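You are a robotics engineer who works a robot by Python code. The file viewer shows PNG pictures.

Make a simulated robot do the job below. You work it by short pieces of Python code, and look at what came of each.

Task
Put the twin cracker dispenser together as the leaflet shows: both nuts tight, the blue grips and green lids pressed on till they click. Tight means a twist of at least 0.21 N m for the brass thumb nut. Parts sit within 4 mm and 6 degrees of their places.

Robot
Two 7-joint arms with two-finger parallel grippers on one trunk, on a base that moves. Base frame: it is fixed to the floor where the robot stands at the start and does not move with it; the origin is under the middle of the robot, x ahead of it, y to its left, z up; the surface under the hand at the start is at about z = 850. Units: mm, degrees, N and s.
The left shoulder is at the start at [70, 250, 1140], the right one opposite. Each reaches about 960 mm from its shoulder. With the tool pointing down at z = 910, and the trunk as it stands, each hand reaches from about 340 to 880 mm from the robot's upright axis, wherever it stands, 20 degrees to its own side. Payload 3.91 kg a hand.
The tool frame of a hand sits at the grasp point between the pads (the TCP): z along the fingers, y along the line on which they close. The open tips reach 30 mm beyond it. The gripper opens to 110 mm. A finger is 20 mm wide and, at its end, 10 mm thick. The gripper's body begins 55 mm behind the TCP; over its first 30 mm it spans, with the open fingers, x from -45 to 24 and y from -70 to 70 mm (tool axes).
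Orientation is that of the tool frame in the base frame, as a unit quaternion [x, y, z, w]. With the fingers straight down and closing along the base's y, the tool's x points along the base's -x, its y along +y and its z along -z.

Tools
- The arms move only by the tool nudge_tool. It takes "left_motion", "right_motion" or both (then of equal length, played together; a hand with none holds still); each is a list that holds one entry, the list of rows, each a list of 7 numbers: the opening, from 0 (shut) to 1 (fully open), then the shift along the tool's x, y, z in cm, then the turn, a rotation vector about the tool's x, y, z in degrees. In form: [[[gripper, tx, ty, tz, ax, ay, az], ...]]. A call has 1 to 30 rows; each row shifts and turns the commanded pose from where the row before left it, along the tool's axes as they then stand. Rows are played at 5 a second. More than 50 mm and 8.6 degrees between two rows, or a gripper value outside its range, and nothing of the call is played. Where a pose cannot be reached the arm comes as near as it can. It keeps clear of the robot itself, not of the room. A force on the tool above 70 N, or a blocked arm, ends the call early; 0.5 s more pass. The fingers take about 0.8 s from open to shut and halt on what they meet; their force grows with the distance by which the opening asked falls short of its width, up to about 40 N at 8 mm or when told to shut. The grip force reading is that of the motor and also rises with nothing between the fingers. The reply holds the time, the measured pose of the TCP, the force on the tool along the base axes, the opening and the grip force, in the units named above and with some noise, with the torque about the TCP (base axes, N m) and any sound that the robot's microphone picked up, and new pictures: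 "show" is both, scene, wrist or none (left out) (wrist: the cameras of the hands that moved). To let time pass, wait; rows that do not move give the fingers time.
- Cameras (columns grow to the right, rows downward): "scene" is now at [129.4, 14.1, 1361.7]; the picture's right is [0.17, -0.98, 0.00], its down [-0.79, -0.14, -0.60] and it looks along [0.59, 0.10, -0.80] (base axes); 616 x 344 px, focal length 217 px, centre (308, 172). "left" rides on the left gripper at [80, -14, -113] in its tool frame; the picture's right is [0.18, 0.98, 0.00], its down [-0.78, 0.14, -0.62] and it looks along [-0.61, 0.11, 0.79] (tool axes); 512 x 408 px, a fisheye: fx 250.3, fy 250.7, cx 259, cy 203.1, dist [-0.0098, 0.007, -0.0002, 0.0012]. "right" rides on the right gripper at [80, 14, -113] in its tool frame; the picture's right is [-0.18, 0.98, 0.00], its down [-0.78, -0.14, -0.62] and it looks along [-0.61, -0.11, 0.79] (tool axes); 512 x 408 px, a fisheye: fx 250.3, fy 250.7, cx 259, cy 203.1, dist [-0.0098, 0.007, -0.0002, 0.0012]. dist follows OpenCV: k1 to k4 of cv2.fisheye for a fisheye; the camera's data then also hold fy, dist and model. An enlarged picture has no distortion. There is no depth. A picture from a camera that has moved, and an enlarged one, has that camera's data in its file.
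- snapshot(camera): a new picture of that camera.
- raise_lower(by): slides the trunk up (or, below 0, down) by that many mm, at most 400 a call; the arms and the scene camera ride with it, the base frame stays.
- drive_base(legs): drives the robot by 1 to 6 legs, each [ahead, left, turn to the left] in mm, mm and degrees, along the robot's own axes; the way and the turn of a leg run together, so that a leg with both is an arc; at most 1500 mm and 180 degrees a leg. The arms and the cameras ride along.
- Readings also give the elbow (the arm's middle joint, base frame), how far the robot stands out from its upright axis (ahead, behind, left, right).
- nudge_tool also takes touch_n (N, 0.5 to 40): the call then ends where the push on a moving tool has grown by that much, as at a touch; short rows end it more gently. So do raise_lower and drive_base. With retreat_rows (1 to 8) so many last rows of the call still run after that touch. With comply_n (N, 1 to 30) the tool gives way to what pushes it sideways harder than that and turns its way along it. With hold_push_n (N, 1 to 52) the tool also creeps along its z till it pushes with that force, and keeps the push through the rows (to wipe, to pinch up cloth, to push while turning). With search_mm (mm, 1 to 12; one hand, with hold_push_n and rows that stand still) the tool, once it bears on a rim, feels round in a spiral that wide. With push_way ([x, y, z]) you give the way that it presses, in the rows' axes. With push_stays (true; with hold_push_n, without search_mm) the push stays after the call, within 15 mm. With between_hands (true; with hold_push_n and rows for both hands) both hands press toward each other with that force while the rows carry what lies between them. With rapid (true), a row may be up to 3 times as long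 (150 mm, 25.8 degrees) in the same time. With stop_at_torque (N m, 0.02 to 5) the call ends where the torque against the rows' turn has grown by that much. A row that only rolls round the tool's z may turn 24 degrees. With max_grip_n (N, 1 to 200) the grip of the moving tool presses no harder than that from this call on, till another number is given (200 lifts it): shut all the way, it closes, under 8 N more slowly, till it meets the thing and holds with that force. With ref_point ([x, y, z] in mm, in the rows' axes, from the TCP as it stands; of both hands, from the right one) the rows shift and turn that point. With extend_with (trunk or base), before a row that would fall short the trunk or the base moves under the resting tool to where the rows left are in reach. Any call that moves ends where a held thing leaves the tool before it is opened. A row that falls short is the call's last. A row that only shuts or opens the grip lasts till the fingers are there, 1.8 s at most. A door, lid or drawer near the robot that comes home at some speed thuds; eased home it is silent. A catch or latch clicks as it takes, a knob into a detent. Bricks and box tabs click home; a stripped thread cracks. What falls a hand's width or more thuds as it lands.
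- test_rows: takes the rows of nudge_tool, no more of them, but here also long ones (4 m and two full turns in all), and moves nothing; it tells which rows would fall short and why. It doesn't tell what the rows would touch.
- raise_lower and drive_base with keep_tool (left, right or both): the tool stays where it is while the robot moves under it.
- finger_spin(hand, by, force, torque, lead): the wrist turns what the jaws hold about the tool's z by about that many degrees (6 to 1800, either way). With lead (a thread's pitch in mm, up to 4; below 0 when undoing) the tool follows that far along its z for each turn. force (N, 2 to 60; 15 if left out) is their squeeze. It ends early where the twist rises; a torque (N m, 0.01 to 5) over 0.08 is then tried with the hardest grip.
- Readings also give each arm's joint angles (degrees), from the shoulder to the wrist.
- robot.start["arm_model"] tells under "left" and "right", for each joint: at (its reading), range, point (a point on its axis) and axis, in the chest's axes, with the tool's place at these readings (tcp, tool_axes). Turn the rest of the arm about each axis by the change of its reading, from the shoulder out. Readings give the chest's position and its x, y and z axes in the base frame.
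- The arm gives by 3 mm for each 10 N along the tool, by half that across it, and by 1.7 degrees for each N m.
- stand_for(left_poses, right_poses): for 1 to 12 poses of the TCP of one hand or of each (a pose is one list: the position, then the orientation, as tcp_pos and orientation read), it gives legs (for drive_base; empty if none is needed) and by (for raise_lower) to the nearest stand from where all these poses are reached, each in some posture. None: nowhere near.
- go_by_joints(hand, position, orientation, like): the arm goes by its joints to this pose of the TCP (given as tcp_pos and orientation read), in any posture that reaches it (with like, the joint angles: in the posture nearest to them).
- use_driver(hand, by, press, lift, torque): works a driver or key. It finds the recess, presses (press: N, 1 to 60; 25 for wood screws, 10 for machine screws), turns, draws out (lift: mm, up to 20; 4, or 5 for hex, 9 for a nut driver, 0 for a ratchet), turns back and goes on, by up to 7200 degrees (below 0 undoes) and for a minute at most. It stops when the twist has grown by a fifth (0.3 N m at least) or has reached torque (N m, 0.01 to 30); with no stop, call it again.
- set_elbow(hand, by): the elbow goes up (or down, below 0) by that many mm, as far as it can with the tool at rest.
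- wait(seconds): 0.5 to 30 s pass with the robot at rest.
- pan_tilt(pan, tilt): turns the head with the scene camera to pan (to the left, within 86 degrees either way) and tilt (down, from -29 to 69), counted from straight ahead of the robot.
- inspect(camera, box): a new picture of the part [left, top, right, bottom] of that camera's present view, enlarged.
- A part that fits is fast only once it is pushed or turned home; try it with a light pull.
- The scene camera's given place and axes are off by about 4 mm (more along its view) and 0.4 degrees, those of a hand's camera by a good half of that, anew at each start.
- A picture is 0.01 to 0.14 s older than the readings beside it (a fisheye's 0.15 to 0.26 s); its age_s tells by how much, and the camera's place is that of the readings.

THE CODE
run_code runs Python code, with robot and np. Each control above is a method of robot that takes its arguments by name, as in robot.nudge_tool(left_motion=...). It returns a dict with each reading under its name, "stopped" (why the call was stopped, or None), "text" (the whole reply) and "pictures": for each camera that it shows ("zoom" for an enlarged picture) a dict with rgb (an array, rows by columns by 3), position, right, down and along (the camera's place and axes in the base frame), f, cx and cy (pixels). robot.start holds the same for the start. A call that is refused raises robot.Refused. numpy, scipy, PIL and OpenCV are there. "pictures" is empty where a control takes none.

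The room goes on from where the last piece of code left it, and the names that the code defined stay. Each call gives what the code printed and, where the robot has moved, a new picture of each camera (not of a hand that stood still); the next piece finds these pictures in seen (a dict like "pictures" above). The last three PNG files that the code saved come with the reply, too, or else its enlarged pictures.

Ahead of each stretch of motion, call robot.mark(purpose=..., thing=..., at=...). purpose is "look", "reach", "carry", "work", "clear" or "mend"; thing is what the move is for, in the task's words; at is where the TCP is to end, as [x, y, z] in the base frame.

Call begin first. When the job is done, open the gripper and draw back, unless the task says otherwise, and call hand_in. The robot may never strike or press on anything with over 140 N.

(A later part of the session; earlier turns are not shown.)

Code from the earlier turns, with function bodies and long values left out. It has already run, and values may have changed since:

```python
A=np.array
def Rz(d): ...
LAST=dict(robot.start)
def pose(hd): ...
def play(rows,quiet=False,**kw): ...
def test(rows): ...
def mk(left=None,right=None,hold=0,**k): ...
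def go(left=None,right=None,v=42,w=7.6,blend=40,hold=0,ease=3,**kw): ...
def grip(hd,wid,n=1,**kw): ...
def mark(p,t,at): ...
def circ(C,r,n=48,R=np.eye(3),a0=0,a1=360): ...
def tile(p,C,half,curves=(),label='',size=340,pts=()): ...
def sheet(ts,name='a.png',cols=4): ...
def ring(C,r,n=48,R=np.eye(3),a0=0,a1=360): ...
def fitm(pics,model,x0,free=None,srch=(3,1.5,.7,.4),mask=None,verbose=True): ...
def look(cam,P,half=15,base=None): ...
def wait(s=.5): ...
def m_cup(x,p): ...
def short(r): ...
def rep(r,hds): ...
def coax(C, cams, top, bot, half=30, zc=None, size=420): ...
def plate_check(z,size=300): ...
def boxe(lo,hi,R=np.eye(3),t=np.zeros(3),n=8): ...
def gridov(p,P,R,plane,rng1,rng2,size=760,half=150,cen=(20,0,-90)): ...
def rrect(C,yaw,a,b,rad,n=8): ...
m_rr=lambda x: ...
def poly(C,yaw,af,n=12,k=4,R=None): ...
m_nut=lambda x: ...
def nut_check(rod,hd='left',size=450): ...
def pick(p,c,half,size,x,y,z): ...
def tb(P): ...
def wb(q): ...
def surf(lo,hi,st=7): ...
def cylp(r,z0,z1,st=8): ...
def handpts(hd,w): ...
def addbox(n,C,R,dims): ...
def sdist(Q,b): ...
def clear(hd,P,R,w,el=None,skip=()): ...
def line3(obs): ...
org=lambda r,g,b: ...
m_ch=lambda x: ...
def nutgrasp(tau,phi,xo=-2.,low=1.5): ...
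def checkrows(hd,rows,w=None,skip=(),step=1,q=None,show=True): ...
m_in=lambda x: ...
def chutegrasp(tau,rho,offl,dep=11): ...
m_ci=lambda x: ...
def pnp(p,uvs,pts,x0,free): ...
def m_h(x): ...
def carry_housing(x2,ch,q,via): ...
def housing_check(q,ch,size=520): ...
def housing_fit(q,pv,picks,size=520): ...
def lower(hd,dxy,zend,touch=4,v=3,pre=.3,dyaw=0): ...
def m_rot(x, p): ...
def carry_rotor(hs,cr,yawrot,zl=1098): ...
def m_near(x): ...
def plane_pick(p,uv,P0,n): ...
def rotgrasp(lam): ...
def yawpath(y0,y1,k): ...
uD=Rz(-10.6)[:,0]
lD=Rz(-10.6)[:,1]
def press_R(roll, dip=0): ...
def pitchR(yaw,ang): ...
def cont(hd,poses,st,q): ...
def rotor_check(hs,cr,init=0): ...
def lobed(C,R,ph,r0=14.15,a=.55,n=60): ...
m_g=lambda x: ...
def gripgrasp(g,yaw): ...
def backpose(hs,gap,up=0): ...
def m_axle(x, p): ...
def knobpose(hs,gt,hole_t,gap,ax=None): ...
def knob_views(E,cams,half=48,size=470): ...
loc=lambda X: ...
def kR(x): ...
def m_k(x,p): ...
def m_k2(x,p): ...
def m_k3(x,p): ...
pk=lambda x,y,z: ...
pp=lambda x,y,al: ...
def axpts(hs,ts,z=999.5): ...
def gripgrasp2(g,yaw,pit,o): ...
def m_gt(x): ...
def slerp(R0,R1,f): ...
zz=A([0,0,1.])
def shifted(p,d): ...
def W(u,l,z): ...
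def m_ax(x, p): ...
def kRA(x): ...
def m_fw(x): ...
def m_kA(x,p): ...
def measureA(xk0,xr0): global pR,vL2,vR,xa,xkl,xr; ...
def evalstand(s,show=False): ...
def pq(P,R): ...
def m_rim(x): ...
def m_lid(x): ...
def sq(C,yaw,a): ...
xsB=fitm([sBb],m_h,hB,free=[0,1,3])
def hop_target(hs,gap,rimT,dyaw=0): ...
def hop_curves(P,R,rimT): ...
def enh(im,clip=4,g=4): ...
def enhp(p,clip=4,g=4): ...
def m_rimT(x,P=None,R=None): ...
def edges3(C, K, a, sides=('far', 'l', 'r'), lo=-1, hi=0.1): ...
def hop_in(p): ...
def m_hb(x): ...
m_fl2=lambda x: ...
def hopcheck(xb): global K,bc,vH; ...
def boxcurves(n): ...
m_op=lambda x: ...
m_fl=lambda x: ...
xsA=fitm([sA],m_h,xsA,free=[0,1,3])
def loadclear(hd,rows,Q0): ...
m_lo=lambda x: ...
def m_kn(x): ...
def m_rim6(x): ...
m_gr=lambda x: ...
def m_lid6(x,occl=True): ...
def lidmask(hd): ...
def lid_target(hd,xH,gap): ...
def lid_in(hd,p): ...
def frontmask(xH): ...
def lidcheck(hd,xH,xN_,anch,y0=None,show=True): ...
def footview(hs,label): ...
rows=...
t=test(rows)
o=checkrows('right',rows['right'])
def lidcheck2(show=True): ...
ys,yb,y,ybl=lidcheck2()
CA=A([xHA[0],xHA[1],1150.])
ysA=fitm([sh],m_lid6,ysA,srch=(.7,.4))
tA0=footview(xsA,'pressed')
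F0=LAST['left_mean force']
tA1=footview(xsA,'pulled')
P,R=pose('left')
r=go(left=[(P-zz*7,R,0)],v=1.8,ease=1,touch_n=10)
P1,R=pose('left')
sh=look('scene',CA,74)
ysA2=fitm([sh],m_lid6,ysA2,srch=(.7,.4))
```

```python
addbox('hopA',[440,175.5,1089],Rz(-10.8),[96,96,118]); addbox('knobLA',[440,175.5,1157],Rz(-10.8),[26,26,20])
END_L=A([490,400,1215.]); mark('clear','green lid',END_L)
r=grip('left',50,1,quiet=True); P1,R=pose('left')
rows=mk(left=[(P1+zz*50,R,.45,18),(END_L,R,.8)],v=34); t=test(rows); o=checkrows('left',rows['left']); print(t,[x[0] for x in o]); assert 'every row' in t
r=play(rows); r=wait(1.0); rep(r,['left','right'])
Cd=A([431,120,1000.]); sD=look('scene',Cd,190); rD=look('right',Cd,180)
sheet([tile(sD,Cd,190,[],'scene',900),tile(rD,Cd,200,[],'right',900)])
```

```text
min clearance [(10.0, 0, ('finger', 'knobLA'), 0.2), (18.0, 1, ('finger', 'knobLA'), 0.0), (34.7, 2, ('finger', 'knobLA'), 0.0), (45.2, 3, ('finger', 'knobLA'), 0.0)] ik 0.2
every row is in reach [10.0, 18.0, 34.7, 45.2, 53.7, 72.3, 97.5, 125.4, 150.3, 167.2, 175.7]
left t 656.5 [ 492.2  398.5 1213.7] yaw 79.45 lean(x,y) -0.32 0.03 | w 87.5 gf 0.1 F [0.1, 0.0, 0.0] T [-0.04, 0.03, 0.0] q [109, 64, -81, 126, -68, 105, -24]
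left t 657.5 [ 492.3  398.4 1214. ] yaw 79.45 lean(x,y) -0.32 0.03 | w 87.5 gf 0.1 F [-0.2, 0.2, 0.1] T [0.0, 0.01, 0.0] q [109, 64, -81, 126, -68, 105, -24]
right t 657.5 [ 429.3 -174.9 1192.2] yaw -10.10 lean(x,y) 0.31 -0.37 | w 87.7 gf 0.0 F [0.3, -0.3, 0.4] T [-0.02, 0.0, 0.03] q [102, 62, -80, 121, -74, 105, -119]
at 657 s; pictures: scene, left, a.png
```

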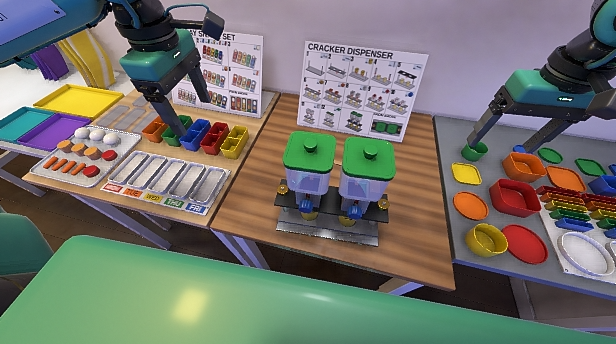

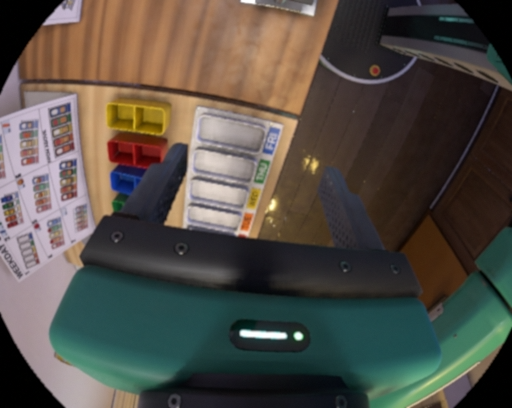

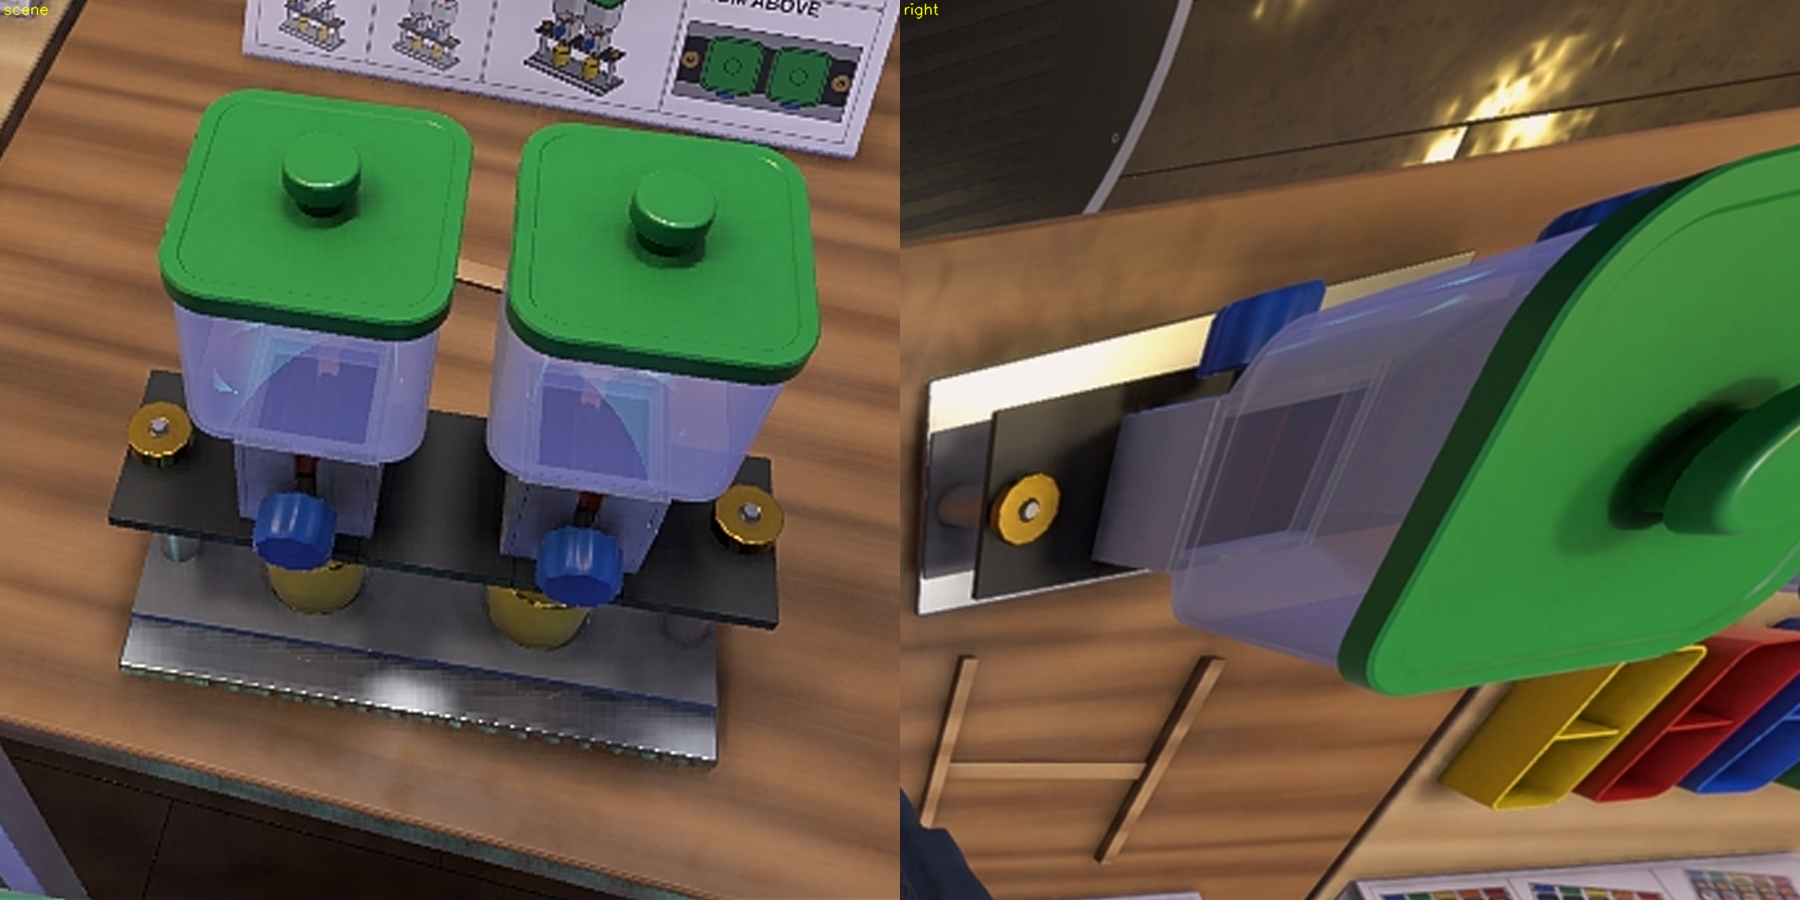

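```python
out={}; ts=[]
for n,x in(('A',ysA2),('B',yb)):
    s=look('scene',x[:3],74); out[n]=fitm([s],m_lid6,x,srch=(1.5,.7,.4),verbose=False); ts.append(tile(s,x[:3],66,[m_lid6(out[n])[0]],'lid '+n,520))
rods={}
for n,c in(('L',[452.5,246,983]),('R',[408.5,-6,983])):
    s=look('scene',A(c,float),30); m=lambda x:ring(x[:3],x[3],40,a0=-100,a1=100); x=fitm([s],m,[c[0],c[1],983,14.3],free=[0,1,3],srch=(2,1,.5),verbose=False); rods[n]=x; ts.append(tile(s,A(c,float)-zz*4,26,[m(x)[0]],'nut '+n,520))
mid=(rods['L'][:3]+rods['R'][:3])/2; l_=rods['L'][:3]-rods['R'][:3]; print('nut span',np.linalg.norm(l_)); l_/=np.linalg.norm(l_); u_=np.cross(l_,zz); hd_=np.degrees(np.arctan2(u_[1],u_[0])); print('mid',mid,'heading',hd_)
for n in out: d=out[n][:3]-mid; print('lid',n,'u %.1f l %.1f z %.1f dyaw %.1f tilt'%(d@u_,d@l_,out[n][2],out[n][3]-hd_),out[n][4:])
for n,hs in(('A',xsA),('B',xsB)):
    C=A([hs[0],hs[1],998.7])-uD*59; s=look('scene',C,36); Bk=np.stack([lD,zz,uD],1); ts.append(tile(s,C+uD*10,34,[circ(C,14.1,40,Bk)],'grip '+n,520))
sheet(ts,cols=3)
```

```text
nut span 255.98382014621825
mid [430.78 119.15 983.  ] heading -10.121102477497697
lid A u -0.4 l 57.4 z 1146.1 dyaw -0.6 tilt [-0.04 -0.22]
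lid B u 1.1 l -54.9 z 1146.8 dyaw 0.1 tilt [ 0.04 -0.09]
at 657 s; pictures: a.png
```

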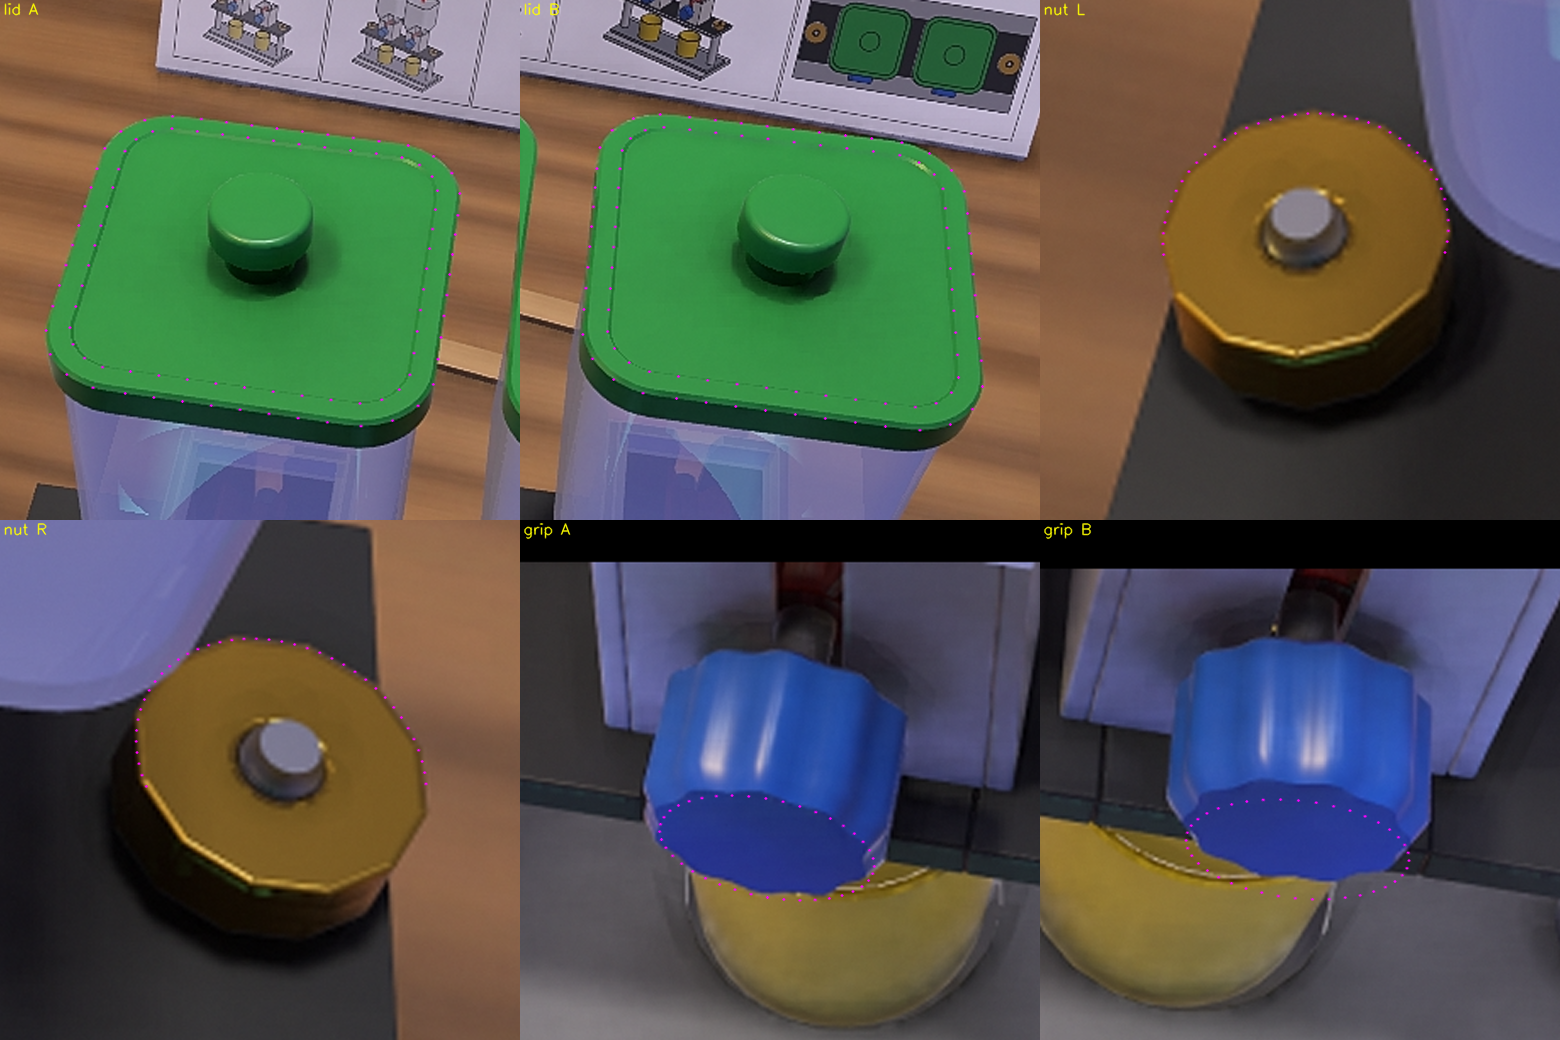

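Request:
hand_in()

```text
Handed in.
```

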